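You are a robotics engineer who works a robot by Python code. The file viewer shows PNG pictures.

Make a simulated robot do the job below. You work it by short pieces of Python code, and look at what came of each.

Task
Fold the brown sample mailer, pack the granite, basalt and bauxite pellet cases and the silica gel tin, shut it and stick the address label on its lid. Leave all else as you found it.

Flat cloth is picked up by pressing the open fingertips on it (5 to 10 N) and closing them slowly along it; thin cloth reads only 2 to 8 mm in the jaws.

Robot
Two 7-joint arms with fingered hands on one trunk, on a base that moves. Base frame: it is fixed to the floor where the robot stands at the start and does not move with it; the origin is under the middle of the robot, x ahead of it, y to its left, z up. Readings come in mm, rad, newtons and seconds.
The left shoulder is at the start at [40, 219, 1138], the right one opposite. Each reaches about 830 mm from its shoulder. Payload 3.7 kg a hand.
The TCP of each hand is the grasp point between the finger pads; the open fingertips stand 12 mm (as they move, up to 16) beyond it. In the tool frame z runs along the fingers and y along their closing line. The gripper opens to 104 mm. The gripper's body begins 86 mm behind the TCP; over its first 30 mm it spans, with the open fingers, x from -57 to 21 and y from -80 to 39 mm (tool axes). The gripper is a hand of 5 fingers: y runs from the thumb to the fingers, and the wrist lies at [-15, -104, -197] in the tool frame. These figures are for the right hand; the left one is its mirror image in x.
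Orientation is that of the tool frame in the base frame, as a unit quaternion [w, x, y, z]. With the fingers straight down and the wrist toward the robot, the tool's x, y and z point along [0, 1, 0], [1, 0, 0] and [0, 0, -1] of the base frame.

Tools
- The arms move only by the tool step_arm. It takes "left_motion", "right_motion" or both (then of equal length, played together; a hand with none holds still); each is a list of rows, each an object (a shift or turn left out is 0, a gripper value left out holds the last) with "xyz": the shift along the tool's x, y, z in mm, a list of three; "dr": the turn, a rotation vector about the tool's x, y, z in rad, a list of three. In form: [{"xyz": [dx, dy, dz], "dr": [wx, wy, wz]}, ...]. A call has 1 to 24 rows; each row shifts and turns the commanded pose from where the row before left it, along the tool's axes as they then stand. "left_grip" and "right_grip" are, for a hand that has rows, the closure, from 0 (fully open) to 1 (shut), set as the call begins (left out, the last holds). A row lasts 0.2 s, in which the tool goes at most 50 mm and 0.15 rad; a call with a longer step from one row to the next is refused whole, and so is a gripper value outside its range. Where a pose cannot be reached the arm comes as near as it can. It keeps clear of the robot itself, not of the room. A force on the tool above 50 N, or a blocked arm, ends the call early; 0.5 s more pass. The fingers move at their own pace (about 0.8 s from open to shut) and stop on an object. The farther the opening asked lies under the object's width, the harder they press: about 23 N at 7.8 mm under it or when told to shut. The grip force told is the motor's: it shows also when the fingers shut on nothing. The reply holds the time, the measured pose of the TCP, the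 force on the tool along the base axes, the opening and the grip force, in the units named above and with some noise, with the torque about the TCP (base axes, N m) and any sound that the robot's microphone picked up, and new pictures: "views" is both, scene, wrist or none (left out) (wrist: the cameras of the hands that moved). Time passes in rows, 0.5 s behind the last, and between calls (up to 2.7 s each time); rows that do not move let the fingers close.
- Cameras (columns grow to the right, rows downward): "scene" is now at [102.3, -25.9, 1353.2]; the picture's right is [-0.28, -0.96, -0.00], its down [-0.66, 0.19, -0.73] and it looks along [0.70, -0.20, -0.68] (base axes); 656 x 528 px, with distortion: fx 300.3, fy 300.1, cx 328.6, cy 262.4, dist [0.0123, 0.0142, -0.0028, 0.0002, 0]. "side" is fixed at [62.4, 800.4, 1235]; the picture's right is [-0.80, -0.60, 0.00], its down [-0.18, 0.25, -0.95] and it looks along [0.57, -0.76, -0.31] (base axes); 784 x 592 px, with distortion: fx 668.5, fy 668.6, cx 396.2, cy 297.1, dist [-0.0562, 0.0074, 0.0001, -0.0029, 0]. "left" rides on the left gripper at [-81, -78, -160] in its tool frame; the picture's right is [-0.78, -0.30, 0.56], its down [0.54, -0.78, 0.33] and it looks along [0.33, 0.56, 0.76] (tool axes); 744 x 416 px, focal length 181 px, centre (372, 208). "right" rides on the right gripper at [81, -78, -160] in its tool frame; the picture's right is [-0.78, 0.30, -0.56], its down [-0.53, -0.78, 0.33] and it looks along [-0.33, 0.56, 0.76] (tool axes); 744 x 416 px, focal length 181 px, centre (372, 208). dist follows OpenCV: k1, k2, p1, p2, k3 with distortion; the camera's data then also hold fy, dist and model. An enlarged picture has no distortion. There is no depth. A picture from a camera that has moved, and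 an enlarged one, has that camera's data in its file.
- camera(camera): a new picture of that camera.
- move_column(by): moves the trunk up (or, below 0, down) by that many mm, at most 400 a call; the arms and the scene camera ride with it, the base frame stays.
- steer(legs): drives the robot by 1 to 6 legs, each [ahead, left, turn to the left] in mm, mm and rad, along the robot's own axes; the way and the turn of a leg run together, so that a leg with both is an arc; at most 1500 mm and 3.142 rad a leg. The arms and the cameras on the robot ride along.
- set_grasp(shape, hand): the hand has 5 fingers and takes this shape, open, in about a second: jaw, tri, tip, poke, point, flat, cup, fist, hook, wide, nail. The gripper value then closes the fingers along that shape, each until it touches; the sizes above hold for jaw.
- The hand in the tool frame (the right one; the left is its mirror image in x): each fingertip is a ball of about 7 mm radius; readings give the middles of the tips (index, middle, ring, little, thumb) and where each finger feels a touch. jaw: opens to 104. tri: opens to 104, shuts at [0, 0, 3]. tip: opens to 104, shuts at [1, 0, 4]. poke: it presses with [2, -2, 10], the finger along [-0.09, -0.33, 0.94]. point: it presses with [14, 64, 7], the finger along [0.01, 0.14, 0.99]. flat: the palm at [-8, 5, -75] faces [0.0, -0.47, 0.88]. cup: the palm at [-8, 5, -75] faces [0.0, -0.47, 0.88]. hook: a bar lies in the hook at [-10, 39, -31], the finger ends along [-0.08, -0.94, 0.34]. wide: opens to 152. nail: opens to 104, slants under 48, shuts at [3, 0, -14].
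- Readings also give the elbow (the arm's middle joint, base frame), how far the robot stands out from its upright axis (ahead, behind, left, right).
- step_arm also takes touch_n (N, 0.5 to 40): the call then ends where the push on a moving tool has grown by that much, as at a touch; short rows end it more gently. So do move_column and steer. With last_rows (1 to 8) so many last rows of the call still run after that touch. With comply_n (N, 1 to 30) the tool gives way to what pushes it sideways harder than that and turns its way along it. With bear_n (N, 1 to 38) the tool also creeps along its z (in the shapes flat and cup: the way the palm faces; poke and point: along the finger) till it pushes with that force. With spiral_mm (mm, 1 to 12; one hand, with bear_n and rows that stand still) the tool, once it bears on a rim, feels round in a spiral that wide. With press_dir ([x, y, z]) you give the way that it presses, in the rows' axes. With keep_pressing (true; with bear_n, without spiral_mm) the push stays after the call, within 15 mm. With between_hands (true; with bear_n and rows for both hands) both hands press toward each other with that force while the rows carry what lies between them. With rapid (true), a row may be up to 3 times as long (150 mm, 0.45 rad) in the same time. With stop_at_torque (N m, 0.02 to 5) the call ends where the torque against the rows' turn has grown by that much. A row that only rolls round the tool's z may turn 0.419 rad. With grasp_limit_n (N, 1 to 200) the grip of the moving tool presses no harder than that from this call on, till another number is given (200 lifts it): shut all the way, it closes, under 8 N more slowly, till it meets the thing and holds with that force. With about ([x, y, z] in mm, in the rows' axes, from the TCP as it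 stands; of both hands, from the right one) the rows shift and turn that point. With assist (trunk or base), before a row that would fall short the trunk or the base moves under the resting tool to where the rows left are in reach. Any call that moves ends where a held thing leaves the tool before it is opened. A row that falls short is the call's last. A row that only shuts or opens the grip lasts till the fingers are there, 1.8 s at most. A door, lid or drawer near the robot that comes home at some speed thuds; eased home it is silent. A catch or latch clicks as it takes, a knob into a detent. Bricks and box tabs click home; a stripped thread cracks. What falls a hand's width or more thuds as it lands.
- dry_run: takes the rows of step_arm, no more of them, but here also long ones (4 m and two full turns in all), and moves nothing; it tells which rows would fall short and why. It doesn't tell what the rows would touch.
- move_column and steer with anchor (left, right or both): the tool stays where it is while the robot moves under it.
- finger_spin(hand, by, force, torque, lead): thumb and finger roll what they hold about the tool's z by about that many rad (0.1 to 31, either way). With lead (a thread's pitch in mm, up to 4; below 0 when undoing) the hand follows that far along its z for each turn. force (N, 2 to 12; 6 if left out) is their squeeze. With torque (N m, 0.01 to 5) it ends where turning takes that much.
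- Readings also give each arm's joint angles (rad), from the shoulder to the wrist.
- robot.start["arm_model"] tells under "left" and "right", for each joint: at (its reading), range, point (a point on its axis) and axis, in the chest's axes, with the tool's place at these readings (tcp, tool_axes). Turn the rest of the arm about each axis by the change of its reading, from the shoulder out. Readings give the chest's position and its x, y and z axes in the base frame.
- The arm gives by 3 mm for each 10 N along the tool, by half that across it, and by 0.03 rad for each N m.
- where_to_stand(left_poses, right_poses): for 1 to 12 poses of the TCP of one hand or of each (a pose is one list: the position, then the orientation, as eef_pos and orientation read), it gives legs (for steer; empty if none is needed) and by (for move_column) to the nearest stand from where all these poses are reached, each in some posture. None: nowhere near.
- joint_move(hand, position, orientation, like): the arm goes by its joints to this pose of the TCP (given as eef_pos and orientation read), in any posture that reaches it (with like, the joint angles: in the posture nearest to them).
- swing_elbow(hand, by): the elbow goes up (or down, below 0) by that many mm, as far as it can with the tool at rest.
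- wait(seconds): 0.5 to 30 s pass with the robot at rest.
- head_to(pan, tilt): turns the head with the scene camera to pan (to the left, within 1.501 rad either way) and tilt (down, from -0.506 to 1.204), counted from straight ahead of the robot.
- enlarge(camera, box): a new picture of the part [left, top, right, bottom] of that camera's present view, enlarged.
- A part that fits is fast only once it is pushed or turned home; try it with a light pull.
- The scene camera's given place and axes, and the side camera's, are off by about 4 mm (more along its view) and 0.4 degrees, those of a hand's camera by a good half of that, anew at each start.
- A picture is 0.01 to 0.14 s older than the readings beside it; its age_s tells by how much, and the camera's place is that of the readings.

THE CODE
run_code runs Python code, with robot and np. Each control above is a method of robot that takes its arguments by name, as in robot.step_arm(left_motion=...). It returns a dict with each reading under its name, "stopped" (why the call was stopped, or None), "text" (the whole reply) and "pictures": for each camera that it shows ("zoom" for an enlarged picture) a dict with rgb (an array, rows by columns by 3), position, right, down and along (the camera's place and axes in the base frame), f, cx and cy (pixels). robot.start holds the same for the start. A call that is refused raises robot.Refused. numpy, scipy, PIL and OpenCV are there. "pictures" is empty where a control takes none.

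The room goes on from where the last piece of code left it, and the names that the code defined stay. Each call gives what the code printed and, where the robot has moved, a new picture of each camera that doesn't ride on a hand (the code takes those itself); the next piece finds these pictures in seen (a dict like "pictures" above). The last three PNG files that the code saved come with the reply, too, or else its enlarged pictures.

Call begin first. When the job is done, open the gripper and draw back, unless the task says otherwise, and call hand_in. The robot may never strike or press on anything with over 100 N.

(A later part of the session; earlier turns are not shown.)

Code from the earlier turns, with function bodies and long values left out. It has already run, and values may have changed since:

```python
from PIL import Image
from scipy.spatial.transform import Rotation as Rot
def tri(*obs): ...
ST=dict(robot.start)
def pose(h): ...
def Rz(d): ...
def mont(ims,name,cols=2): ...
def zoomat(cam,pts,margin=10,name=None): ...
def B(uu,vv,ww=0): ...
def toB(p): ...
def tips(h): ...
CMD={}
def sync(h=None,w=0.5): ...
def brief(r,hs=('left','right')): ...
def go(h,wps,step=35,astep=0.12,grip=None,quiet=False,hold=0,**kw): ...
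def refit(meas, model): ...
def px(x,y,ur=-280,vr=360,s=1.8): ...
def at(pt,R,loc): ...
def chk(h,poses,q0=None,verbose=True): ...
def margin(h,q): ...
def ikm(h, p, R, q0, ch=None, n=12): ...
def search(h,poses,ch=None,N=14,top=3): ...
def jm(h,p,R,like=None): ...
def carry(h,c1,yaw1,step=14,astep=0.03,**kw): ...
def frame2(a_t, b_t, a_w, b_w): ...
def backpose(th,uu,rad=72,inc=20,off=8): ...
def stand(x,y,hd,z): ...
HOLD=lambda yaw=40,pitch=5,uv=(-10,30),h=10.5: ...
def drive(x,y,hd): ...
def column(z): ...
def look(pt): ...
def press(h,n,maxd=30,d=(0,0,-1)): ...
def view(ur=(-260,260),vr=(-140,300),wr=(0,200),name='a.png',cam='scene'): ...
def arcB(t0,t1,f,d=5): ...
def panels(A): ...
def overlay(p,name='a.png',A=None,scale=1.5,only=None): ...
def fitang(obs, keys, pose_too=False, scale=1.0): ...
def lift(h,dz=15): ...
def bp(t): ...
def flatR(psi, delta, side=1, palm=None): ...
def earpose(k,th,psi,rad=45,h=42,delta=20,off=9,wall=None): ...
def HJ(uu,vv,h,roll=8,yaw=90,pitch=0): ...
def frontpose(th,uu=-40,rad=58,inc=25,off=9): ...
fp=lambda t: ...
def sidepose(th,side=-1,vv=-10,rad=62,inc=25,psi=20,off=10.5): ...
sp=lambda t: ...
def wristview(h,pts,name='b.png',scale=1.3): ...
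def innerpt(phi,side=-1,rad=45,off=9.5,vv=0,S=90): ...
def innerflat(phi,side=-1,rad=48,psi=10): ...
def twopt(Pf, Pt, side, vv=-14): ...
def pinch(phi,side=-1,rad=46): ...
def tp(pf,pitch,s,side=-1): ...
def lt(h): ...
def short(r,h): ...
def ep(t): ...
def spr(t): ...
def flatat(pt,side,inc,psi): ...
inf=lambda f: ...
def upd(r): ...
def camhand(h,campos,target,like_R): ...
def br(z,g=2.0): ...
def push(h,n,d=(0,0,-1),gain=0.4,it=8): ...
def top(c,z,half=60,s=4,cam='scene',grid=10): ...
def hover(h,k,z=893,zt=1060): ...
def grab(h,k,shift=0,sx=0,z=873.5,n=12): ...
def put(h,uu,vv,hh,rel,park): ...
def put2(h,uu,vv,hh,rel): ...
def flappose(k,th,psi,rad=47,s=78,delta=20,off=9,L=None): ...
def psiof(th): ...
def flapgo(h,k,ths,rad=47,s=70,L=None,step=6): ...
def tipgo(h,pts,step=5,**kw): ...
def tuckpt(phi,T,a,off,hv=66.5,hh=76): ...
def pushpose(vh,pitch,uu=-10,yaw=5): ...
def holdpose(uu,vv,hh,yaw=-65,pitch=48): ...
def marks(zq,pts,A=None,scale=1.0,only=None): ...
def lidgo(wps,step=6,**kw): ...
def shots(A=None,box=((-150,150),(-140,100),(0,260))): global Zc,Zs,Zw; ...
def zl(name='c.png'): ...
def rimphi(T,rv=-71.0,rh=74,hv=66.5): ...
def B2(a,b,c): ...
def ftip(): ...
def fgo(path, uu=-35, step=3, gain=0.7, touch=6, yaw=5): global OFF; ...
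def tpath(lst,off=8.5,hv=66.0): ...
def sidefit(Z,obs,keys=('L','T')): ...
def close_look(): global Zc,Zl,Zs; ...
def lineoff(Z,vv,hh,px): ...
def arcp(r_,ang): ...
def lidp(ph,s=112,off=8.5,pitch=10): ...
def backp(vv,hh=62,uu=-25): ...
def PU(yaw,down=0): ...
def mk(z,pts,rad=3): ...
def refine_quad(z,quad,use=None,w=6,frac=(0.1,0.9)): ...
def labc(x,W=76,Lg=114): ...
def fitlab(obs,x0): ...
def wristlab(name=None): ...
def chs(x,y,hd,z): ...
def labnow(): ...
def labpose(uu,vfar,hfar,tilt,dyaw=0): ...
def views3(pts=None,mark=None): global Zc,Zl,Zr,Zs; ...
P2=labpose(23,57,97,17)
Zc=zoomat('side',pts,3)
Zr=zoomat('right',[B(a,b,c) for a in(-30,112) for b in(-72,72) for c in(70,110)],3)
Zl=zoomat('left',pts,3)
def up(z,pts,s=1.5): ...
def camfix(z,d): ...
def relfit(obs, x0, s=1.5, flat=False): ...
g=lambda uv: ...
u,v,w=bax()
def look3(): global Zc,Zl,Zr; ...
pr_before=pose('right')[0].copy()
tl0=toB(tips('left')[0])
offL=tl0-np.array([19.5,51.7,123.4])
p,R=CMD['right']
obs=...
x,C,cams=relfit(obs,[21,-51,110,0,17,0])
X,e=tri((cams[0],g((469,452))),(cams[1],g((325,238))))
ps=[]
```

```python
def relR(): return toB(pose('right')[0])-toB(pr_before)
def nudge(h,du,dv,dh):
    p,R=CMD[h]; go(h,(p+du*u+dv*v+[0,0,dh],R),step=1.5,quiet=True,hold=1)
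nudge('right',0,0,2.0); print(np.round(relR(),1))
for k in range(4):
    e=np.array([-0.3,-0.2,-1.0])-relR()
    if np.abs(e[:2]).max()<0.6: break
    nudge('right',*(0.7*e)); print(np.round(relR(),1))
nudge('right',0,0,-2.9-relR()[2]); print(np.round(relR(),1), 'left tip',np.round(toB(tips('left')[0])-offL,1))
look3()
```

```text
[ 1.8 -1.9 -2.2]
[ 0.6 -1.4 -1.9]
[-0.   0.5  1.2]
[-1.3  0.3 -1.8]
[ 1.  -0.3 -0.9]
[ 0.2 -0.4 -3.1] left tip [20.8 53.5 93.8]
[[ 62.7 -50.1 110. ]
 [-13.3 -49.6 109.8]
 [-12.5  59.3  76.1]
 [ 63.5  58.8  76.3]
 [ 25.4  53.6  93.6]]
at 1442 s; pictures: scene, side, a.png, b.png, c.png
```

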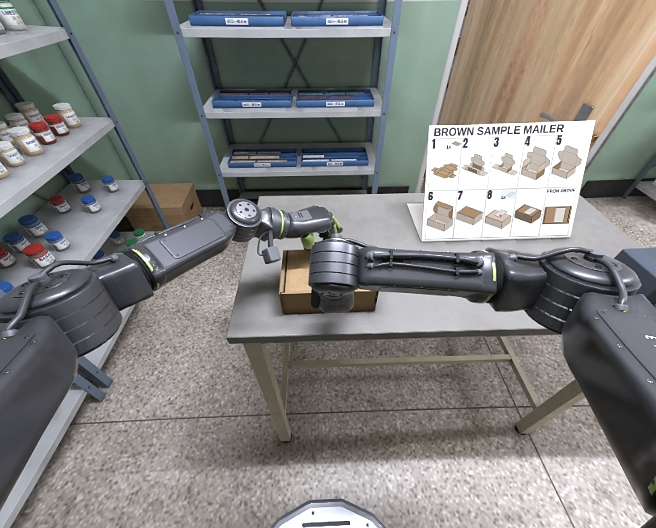

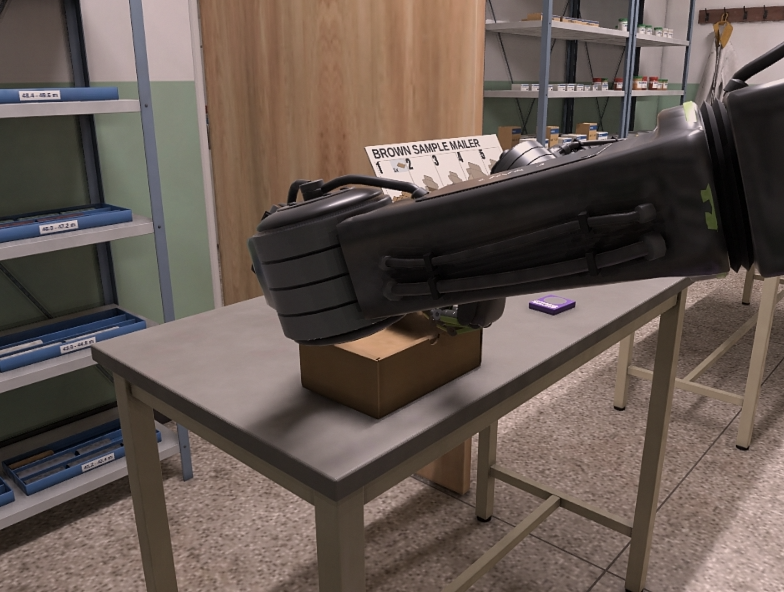

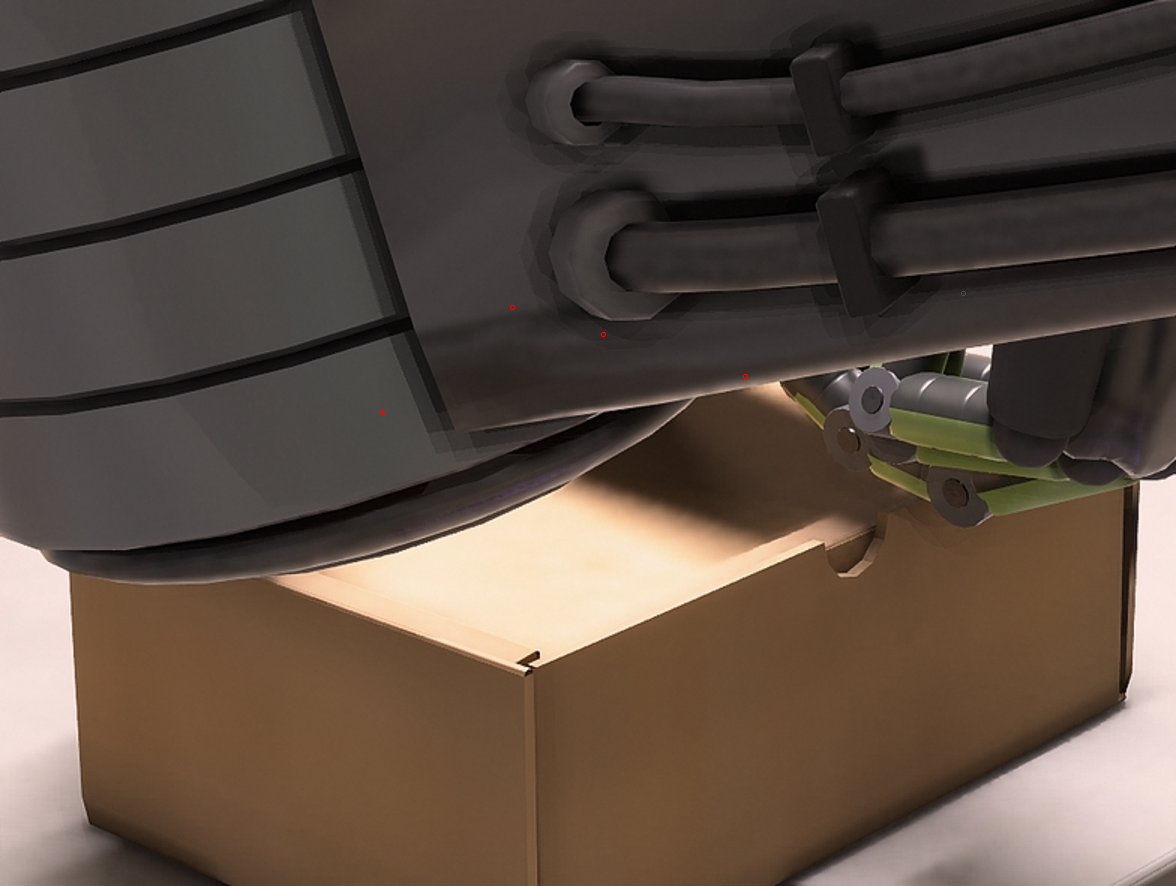

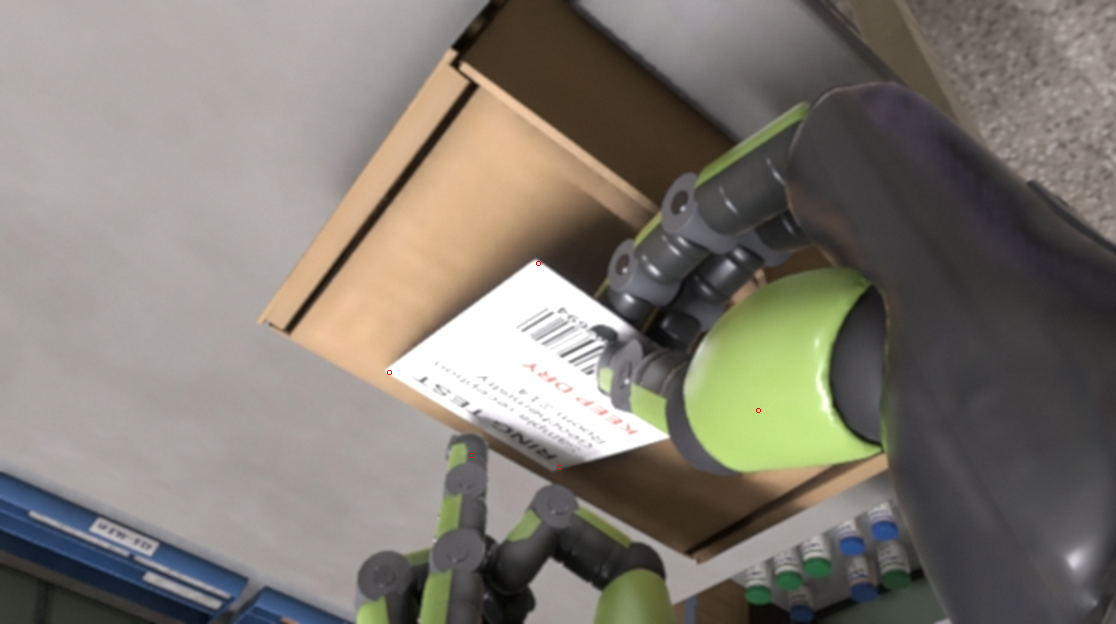

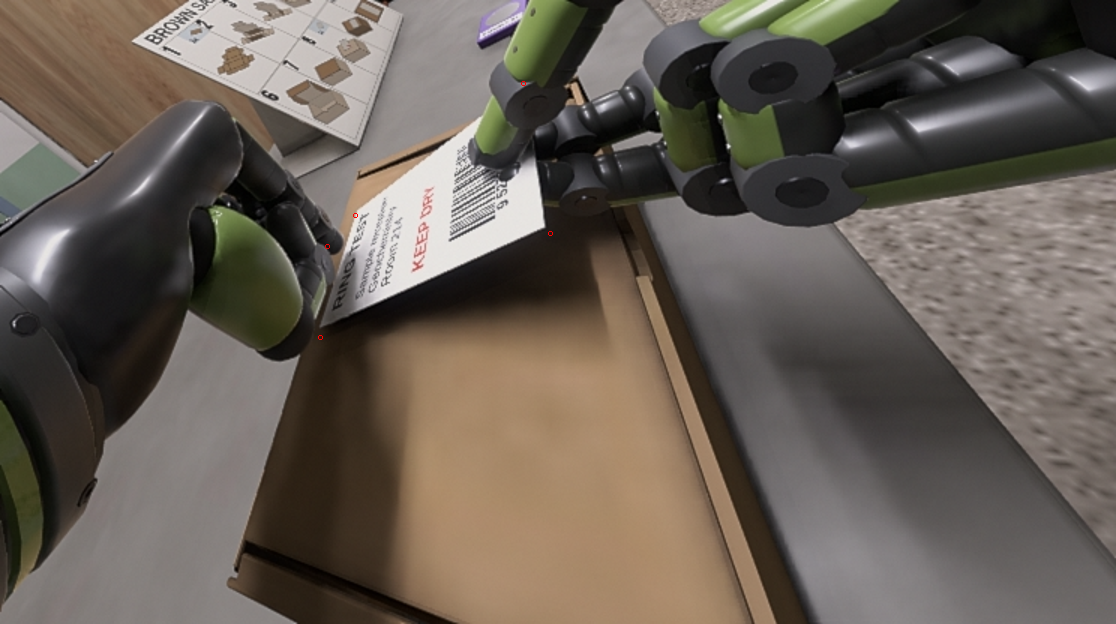

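```python
obs=[(Zr,{'FR':(450,47),'BR':(257,322),'BL':(698,562)},{0:(537,259),3:(387,371),2:(555,470)}),
     (Zl,{'BL':(227,583),'BR':(359,170),'FR':(578,78)},{2:(322,327),3:(356,213),1:(547,228)})]
x,C,cams=relfit(obs,[21,-51,110,0,17,0])
p,R=CMD['left']
r=go('left',(p+[0,0,-14],R),step=1,touch_n=1.5)
print('left tip',np.round(toB(tips('left')[0])-offL,1),ST.get('left_touch'))
Rl_=pose('left')[1]
r=upd(robot.step_arm(left_motion=[{}]*6,bear_n=5,press_dir=[float(t) for t in Rl_.T@np.array([0,0,-1.])],keep_pressing=True)); brief(r)
print('left tip',np.round(toB(tips('left')[0])-offL,1),np.round(relR(),1))
look3()
```

```text
x [ 20.8 -52.9 110.2   0.   16.6   1.2] rms 0.6 max 1.3
[[ 58.8 -53.1 109.5]
 [-17.2 -52.6 111. ]
 [-17.2  56.6  78.4]
 [ 58.8  56.2  76.9]]
far centre [20.8 56.4 77.7]
L p=[607.6 123.7 946.2] F=[0.3 0.3 0.9] gap=0.2 gf=0.1 |  left_touch: [[-4.2, -0.8, 7.7], -, -, -, -] / right_touch: [[7.7, 0.3, 3.2], [-8.8, -0.6, 3.3], -, -, [0.0, -1.2, 2.6]] / stopped in row 13 (left hand): the force on the tool changed by as much as was asked; the commanded pose now lies on the row's line, as far along as the tool got
     err [-2.1  1.1  1.9] 0.6
left tip [23.7 53.8 84.2] [[-4.2, -0.8, 7.7], None, None, None, None]
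L p=[608.  122.8 945. ] F=[0.5 0.3 4.2] gap=0.2 gf=0.1 | R p=[509.2 131.1 967.8] F=[ 0.5 -0.5 -0.2] gap=0.0 gf=7.9 |  left_mean force: [0.44, -0.09, 3.04] / left_still pressing with: 5 / left_touch: [[-4.1, -1.9, 7.7], -, -, -, -] / right_mean force: [0.05, 0.29, -0.4] / right_touch: [[8.0, -0.2, 4.0], [-9.2, 0.8, 2.4], -, -, [-0.1, -1.3, 2.9]]
left tip [23.1 54.2 83.2] [-0.2 -0.1 -3.4]
[[ 62.2 -49.7 109.6]
 [-13.8 -49.4 109.5]
 [-13.2  59.5  75.9]
 [ 62.8  59.2  76. ]
 [ 27.7  54.3  83. ]]
at 1446 s; pictures: scene, side, a.png, b.png, c.png
```

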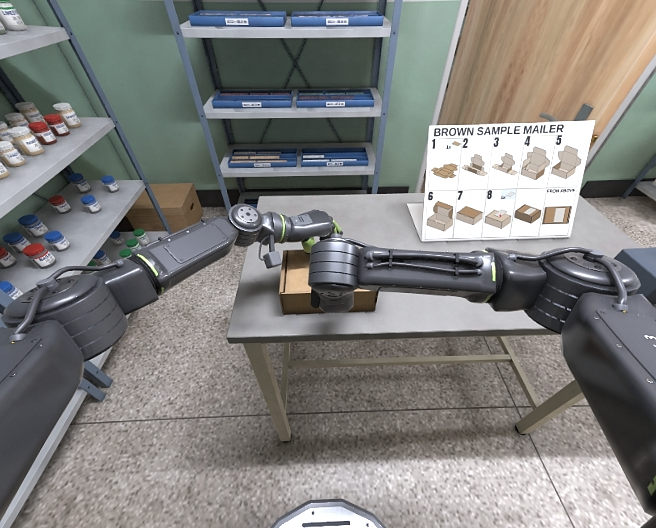

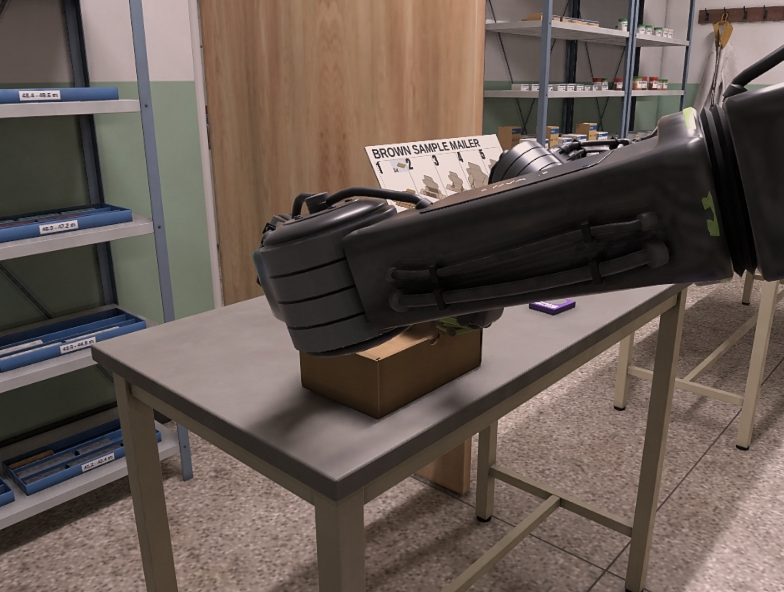

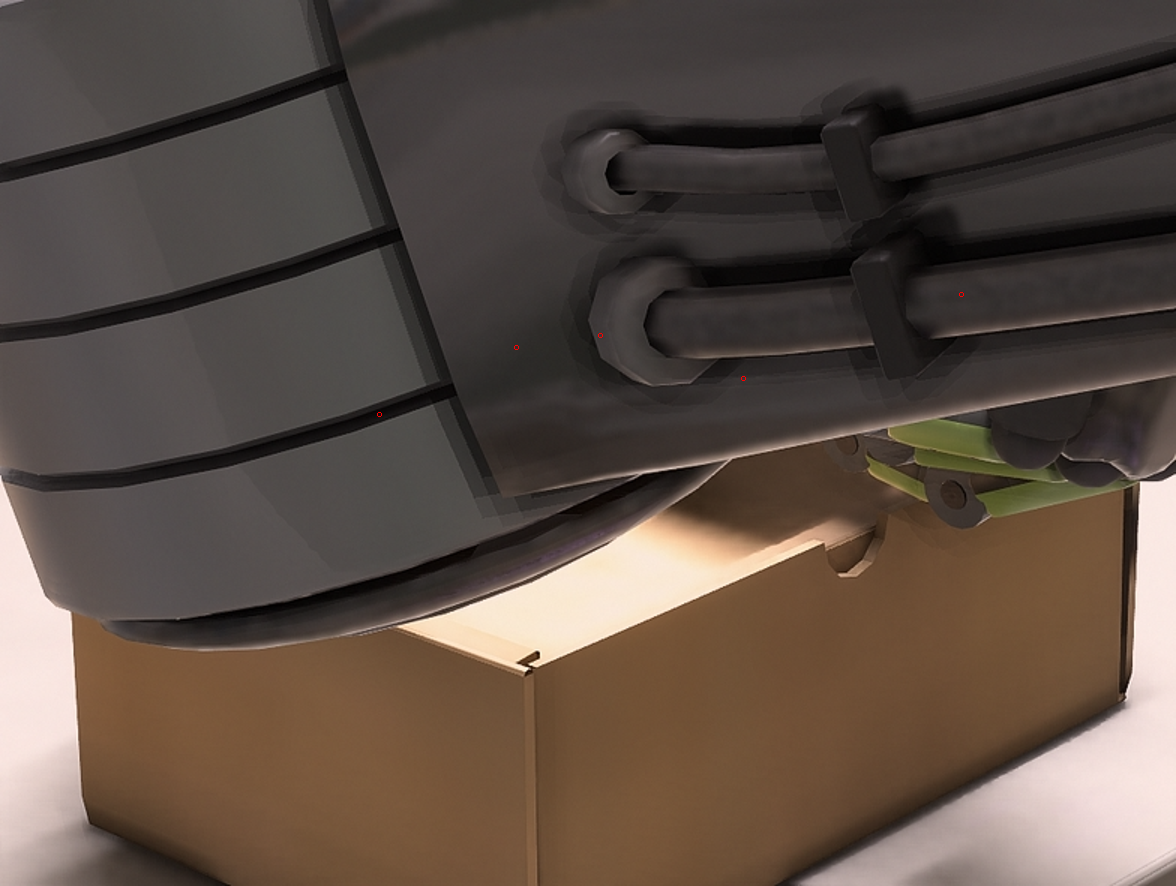

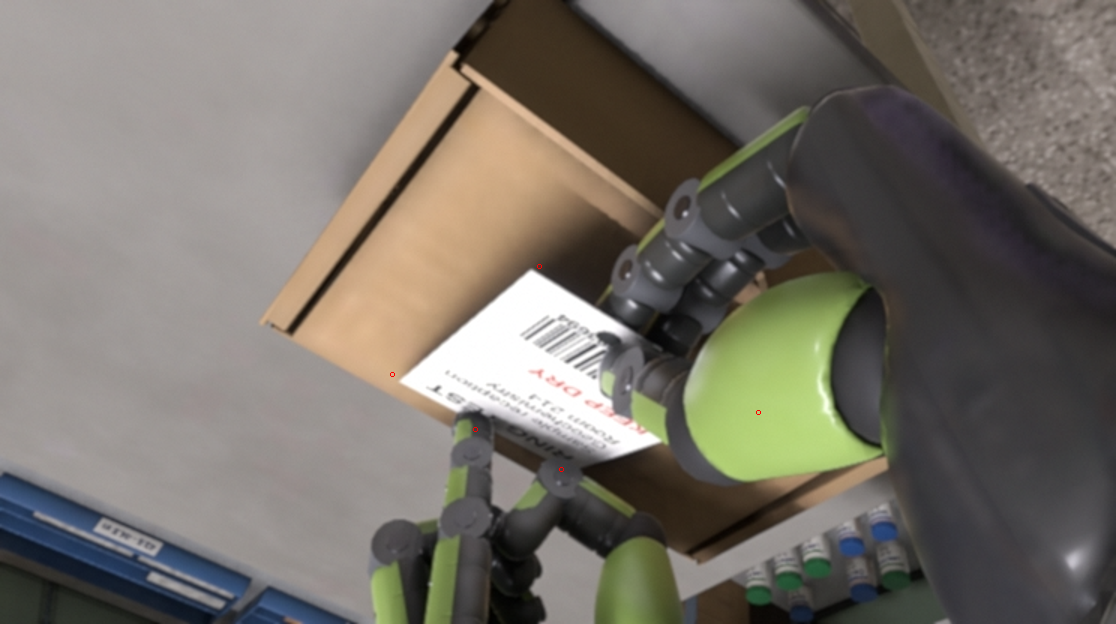

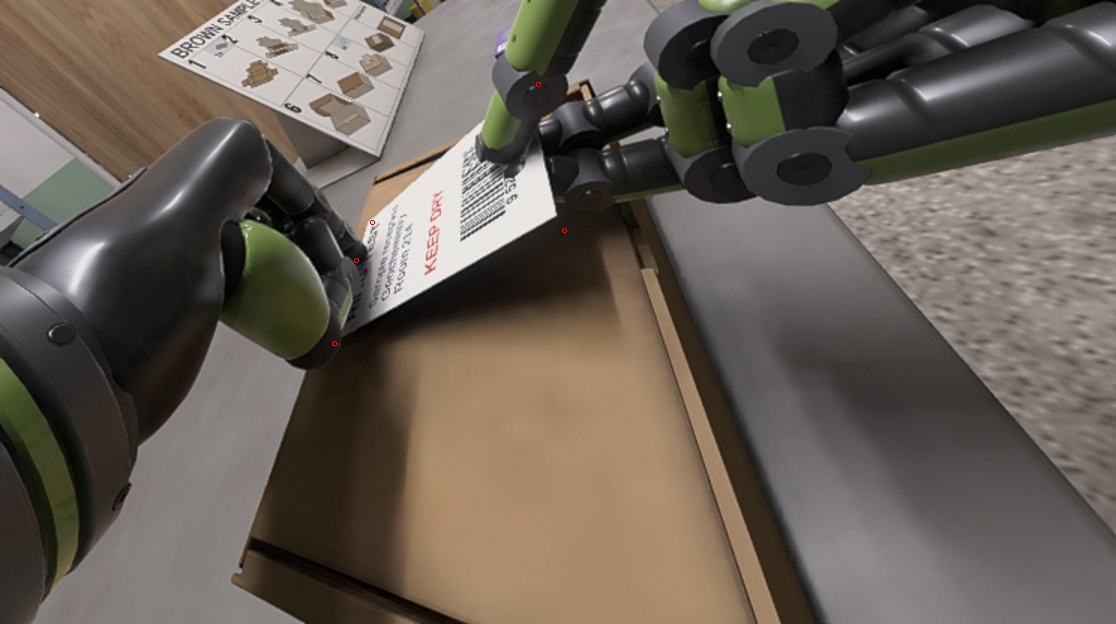

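```python
obs=[(Zr,{'FR':(453,51),'BR':(260,323),'BL':(698,563)},{0:(532,269),3:(399,381)}),
     (Zl,{'BL':(232,579),'BR':(374,177),'FR':(588,82)},{2:(341,337),1:(556,216)})]
x,C,cams=relfit(obs,[21,-51,110,0,17,0])
pts=[B(a,b,c) for a in(-30,70) for b in(20,75) for c in(70,100)]
z1=zoomat('right',pts,3); z2=zoomat('left',pts,3)
mont([Image.fromarray(z1['rgb']),Image.fromarray(z2['rgb'])],'a.png',1)
r=upd(robot.wait(seconds=1)); brief(r)
```

```text
x [ 21.3 -53.7 111.9   2.2  18.   -1.4] rms 0.79 max 1.8
[[ 59.3 -51.9 112.7]
 [-16.6 -55.4 111. ]
 [-20.8  52.9  75.7]
 [ 55.1  56.4  77.4]]
far centre [17.1 54.6 76.6]
L p=[608. 123. 945.] F=[0.7 0.8 4.8] gap=0.2 gf=0.0 | R p=[509.2 131.2 967.8] F=[-0.4 -0.3  0.4] gap=0.0 gf=7.9 |  left_mean force: [0.29, 0.58, 4.53] / left_still pressing with: 5 / left_touch: [[-4.3, -0.1, 8.5], -, -, -, -] / right_mean force: [0.19, -0.01, -0.51] / right_touch: [[8.2, -0.5, 2.6], [-8.8, -0.3, 2.7], -, -, [-0.4, 0.3, 3.3]]
at 1447 s; pictures: scene, side, a.png
```

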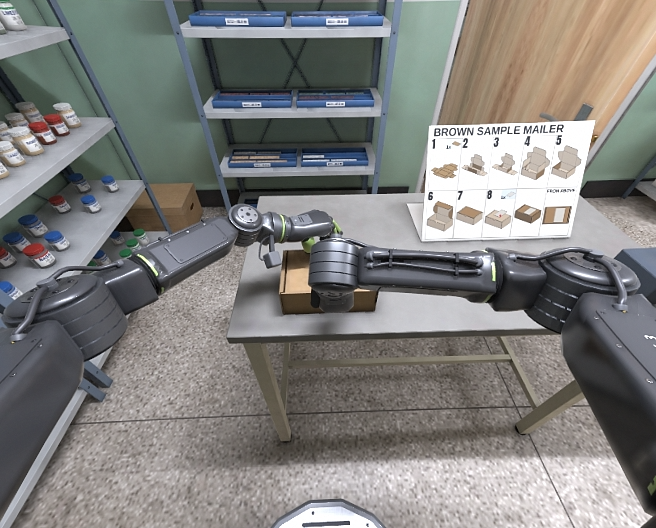

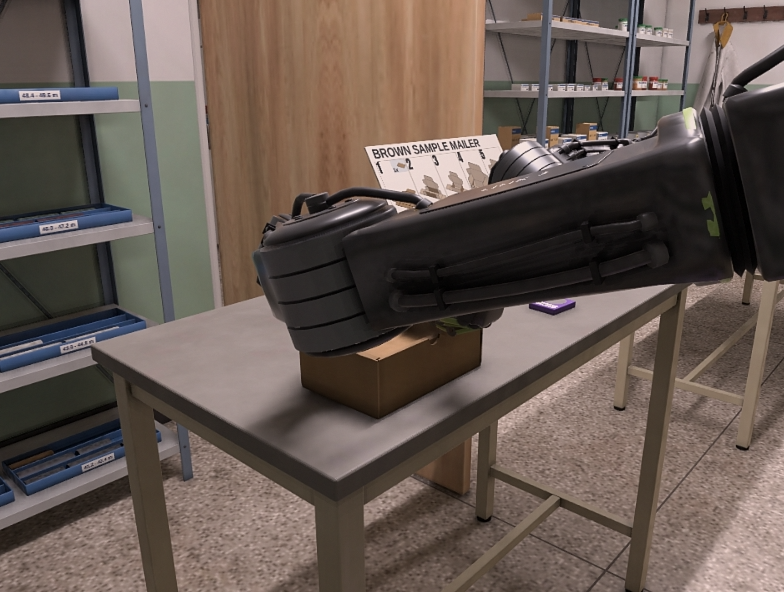

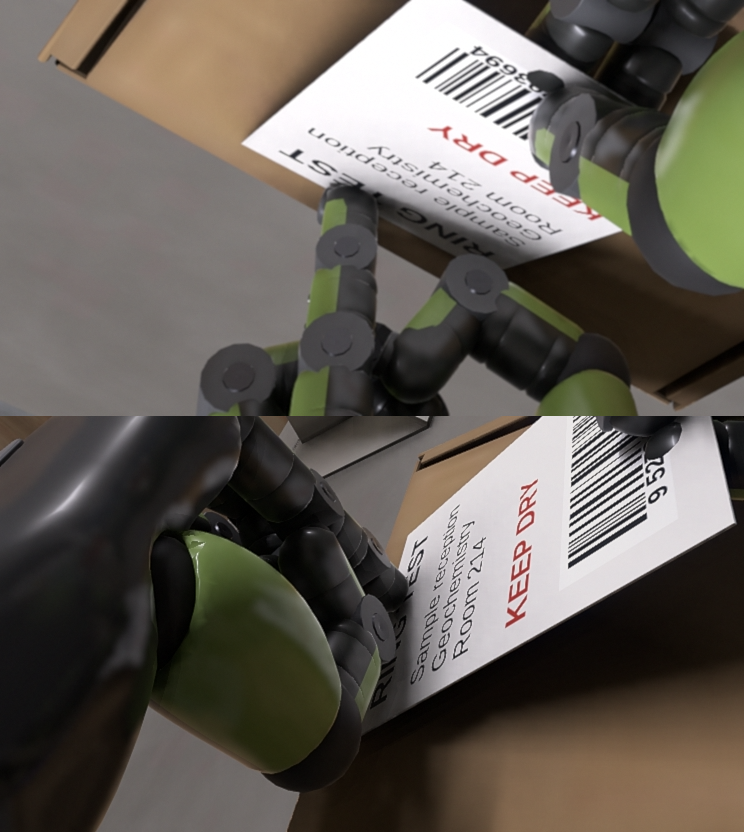

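```python
sync('left',0)
p,R=CMD['left']
r=go('left',(p+[0,0,5],R),step=1,hold=2)
print('left tip',np.round(toB(tips('left')[0])-offL,1),np.round(relR(),1))
def look2():
    global Zr,Zl
    pts=[B(a,b,c) for a in(-108,108) for b in(-72,72) for c in(65,110)]
    Zr=zoomat('right',[B(a,b,c) for a in(-60,112) for b in(-72,72) for c in(70,110)],3); Zl=zoomat('left',pts,3)
    L=list(labnow())+[tips('left')[0]]
    up(Zr,L).save('b.png'); up(Zl,L).save('c.png')
look2()
```

```text
L p=[607.4 123.2 946.5] F=[ 0.5 -0.7  1. ] gap=0.2 gf=0.1 |  left_mean force: [1.1, -0.49, 1.29] / left_touch: [[-4.4, -2.4, 7.3], -, -, -, -] / right_mean force: [-1.38, 0.17, 0.12] / right_touch: [[7.9, 0.3, 3.9], [-9.2, -0.4, 3.7], -, -, [-1.1, 0.6, 3.5]]
     err [-0.6  0.2 -3.5] 0.4
left tip [22.1 52.6 84.2] [-0.1 -0.4 -3.2]
at 1449 s; pictures: scene, side, b.png, c.png
```

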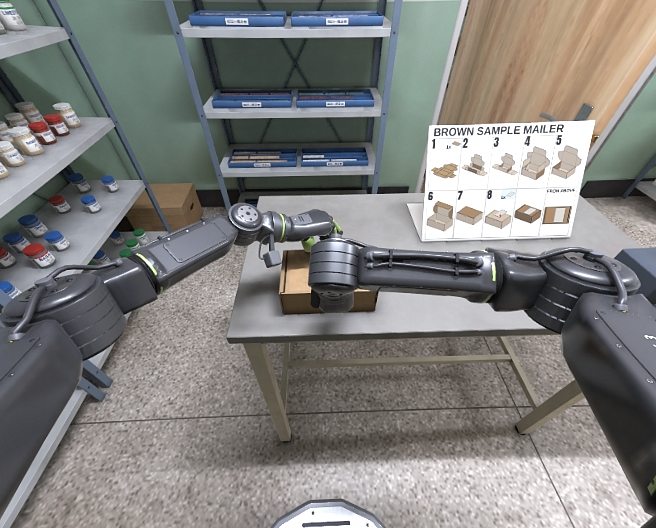

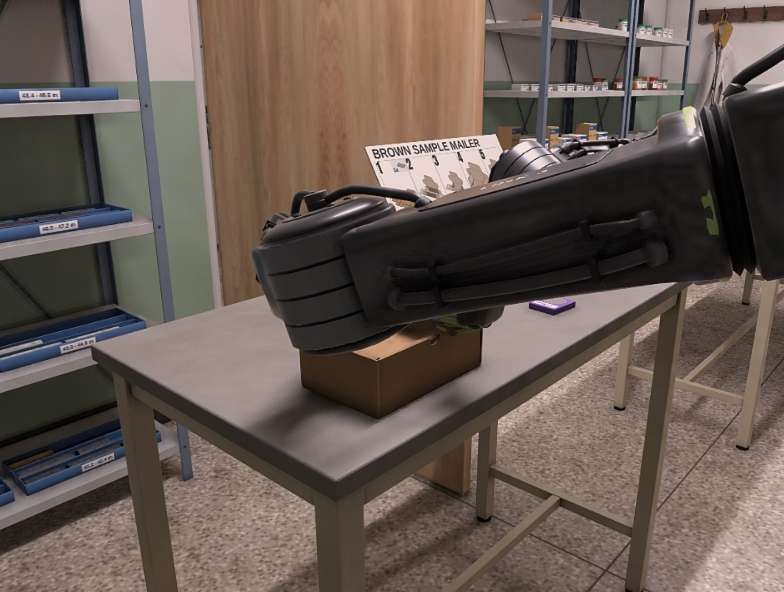

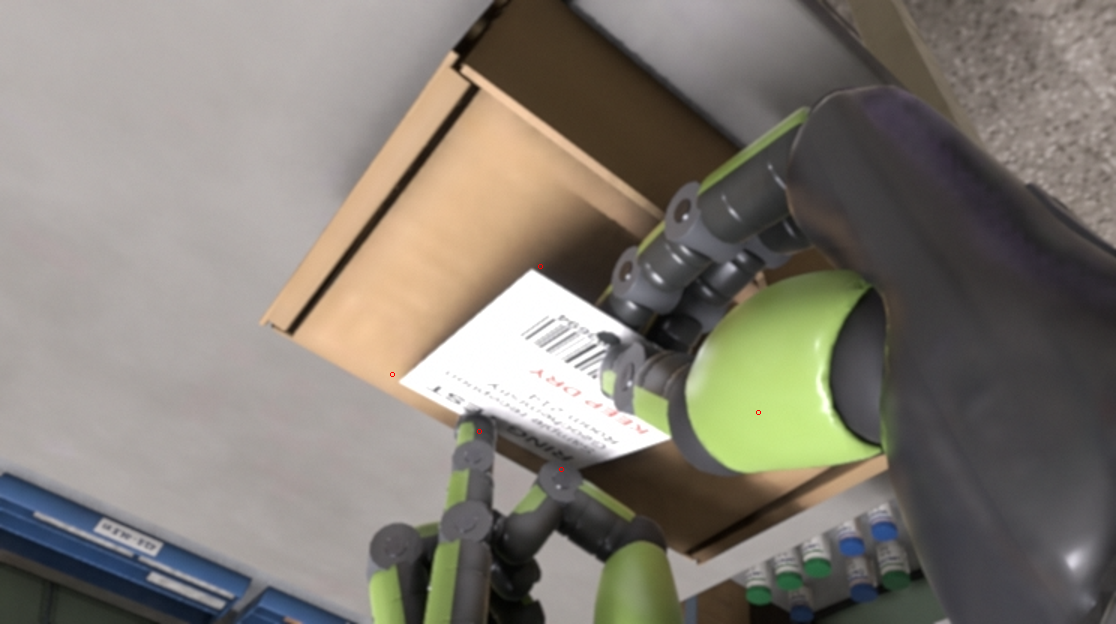

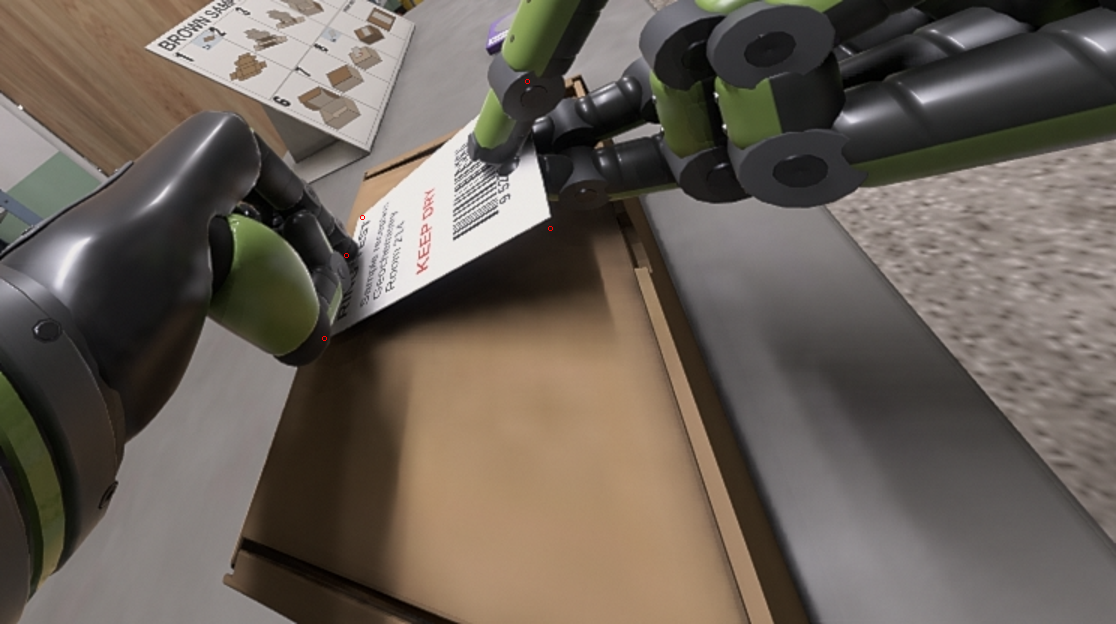

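```python
p,R=CMD['left']
r=go('left',(p+[0,0,6],R),step=1,hold=2)
print('left tip',np.round(toB(tips('left')[0])-offL,1),np.round(relR(),1))
p,R=CMD['right']
r=go('right',(p+[0,0,2.5],R),step=0.7,hold=2)
print(np.round(relR(),1))
look2()
```

```text
L p=[607.4 123.3 953.1] F=[-0.3  0.1  0.1] gap=0.2 gf=0.1 |  left_mean force: [-0.23, -0.08, 0.1] / right_mean force: [0.18, -0.06, -0.28] / right_touch: [[8.2, 1.5, 3.7], [-8.2, -0.1, 3.0], -, -, [-0.3, 0.3, 2.2]]
     err [-0.6  0.3 -2.9] 0.4
left tip [20.6 51.1 90.9] [ 0.   0.  -3.4]
R p=[510.  130.2 971.6] F=[-1.1 -0.2  0.2] gap=0.0 gf=7.9 |  left_mean force: [0.12, -0.15, -0.21] / right_mean force: [-0.02, -0.22, 0.03] / right_touch: [[8.3, 0.4, 4.2], [-7.9, 0.9, 3.6], -, -, [-0.6, -0.1, 3.2]]
     err [ 0.8 -1.8  1.3] 0.4
[0.6 0.8 0.4]
at 1452 s; pictures: scene, side, b.png, c.png
```

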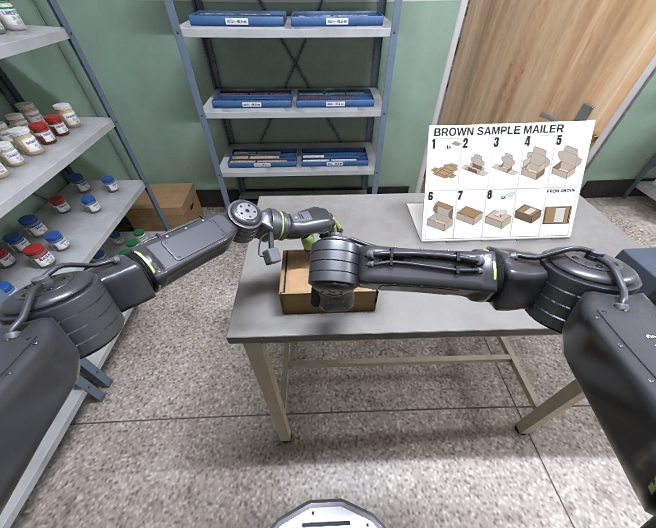

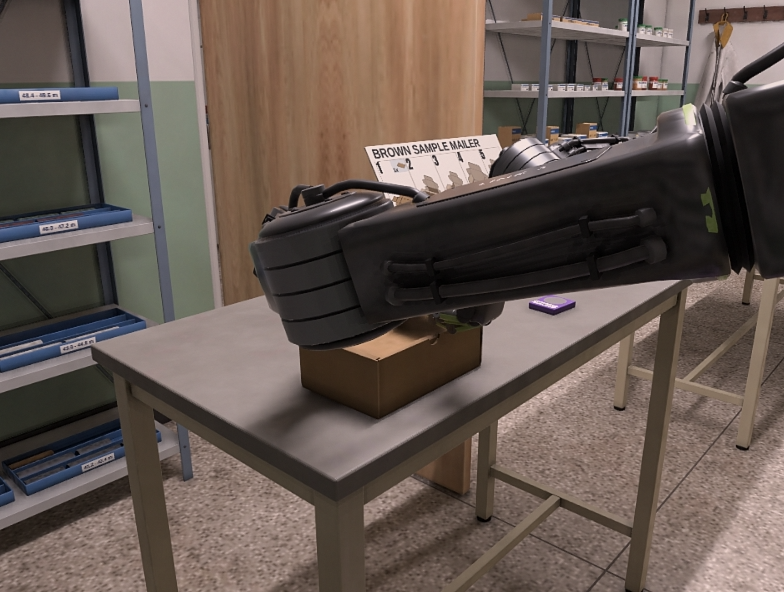

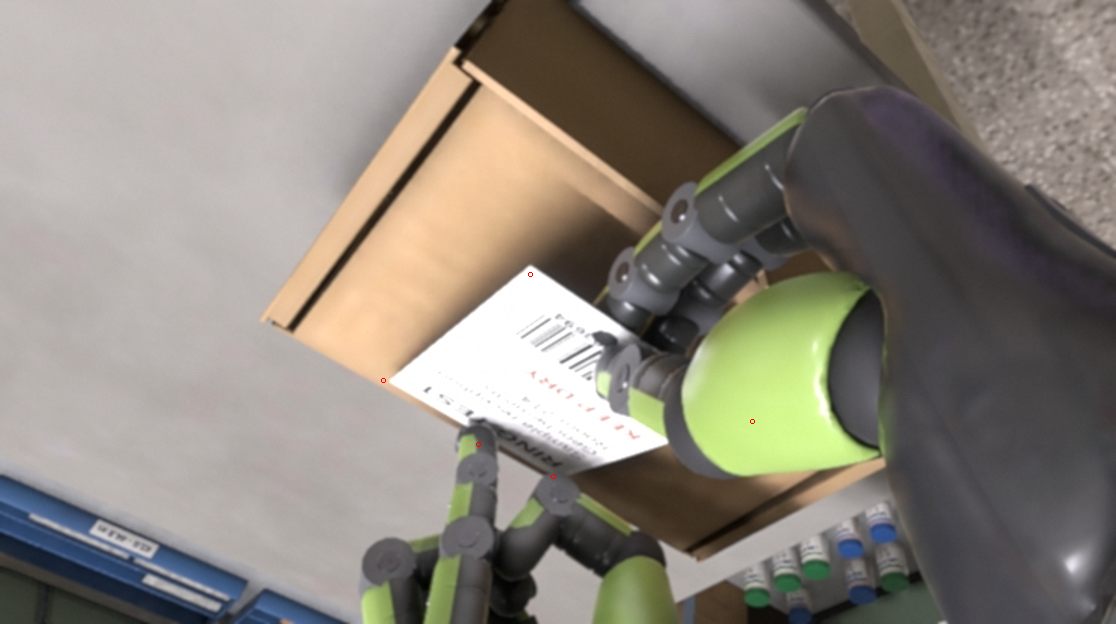

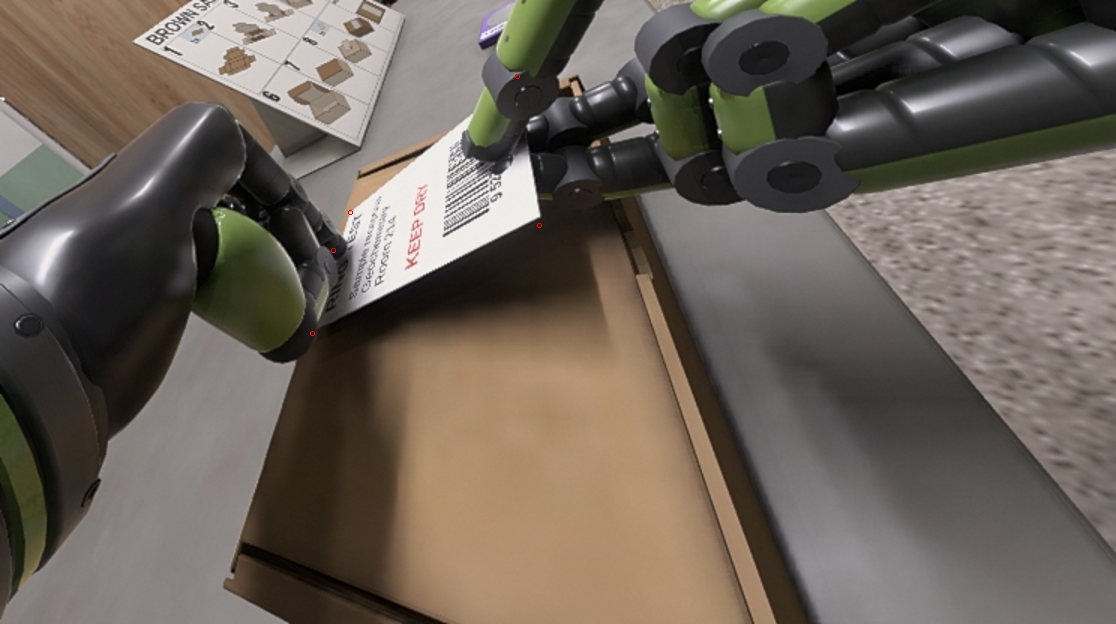

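```python
obs=[(Zr,{'FR':(455,46),'BR':(261,320),'BL':(698,561)},{0:(530,264),3:(388,381),2:(562,476)}),
     (Zl,{'BL':(223,584),'BR':(359,170),'FR':(578,76)},{2:(321,327),3:(352,210),1:(541,216)})]
x,C,cams=relfit(obs,[21,-51,110,0,17,0])
print(np.round(toB(pose('right')[0]),1), np.round(np.degrees(Rot.from_matrix(pose('right')[1]@P2[1].T).as_rotvec()),2))
pts=[B(a,b,c) for a in(-30,70) for b in(-60,75) for c in(70,115)]
z1=zoomat('right',pts,3); z2=zoomat('left',pts,3)
mont([Image.fromarray(z1['rgb']),Image.fromarray(z2['rgb'])],'a.png',1)
```

```text
x [ 22.5 -53.6 114.3   1.6  16.9   0.2] rms 0.83 max 2.2
[[ 60.5 -52.6 114.2]
 [-15.5 -54.6 114.5]
 [-18.4  54.5  81.3]
 [ 57.6  56.4  81. ]]
far centre [19.6 55.4 81.2]
[ 25.1 -42.9 111.6] [-0.03  0.15 -0.39]
at 1452 s; pictures: a.png
```

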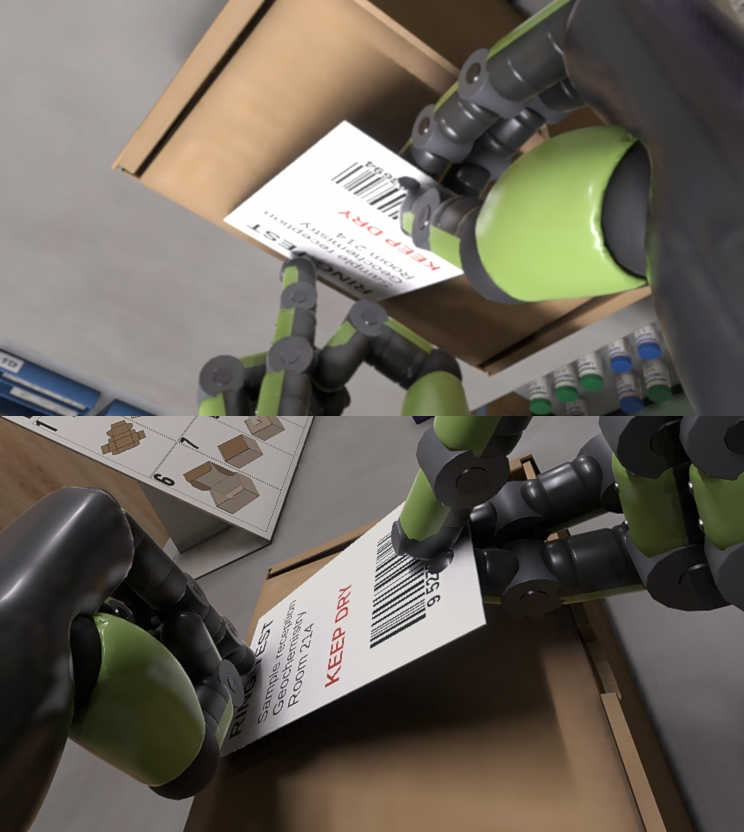

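```python
p,R=CMD['left']; go('left',(p+1.0*v+[0,0,2],R),step=1,quiet=True)
upd(robot.wait(seconds=0.5))
pm,Rm=pose('right')
far=pm+ (B(19.6,55.4,81.2)-B(22.5,-53.6,114.3)) + Rm@np.array([0,0,-7.5])
Rn=Rz(-1.6)@Rm; pn=far+Rz(-1.6)@(pm-far)+0.9*u+3.1*v
def servo(h,pt,Rt,tol=0.6,n=4,gain=0.7):
    for k in range(n):
        pm_,Rm_=pose(h); e=pt-pm_; er=Rot.from_matrix(Rt@Rm_.T).as_rotvec()
        print('  e',np.round([e@u,e@v,e[2]],1),np.round(np.degrees(er),2))
        if np.abs(e[:2]).max()<tol and abs(e[2])<2*tol and np.abs(er).max()<0.006: break
        gk=1.0 if k==0 else gain
        p,R=CMD[h]; go(h,(p+gk*e,Rot.from_rotvec(gk*er).as_matrix()@R),step=1.5,astep=0.01,quiet=True,hold=1)
servo('right',pn+[0,0,-1.5],Rn)
nudge('right',0,0,(pn[2]-5.2)-pose('right')[0][2])
e=pn+[0,0,-5.2]-pose('right')[0]; print(np.round([e@u,e@v,e[2]],1))
look2()
```

```text
e [-2.   3.1 -1.5] [-0.   0.  -1.6]
  e [-0.2  1.6  0.4] [ 0.07 -0.11  0.02]
  e [ 0.8 -1.   1.5] [ 0.01 -0.17 -0.02]
  e [ 1.4 -0.1  0.1] [ 0.05  0.25 -0.21]
[ 0.4 -1.1  0.1]
at 1457 s; pictures: scene, side, b.png, c.png
```

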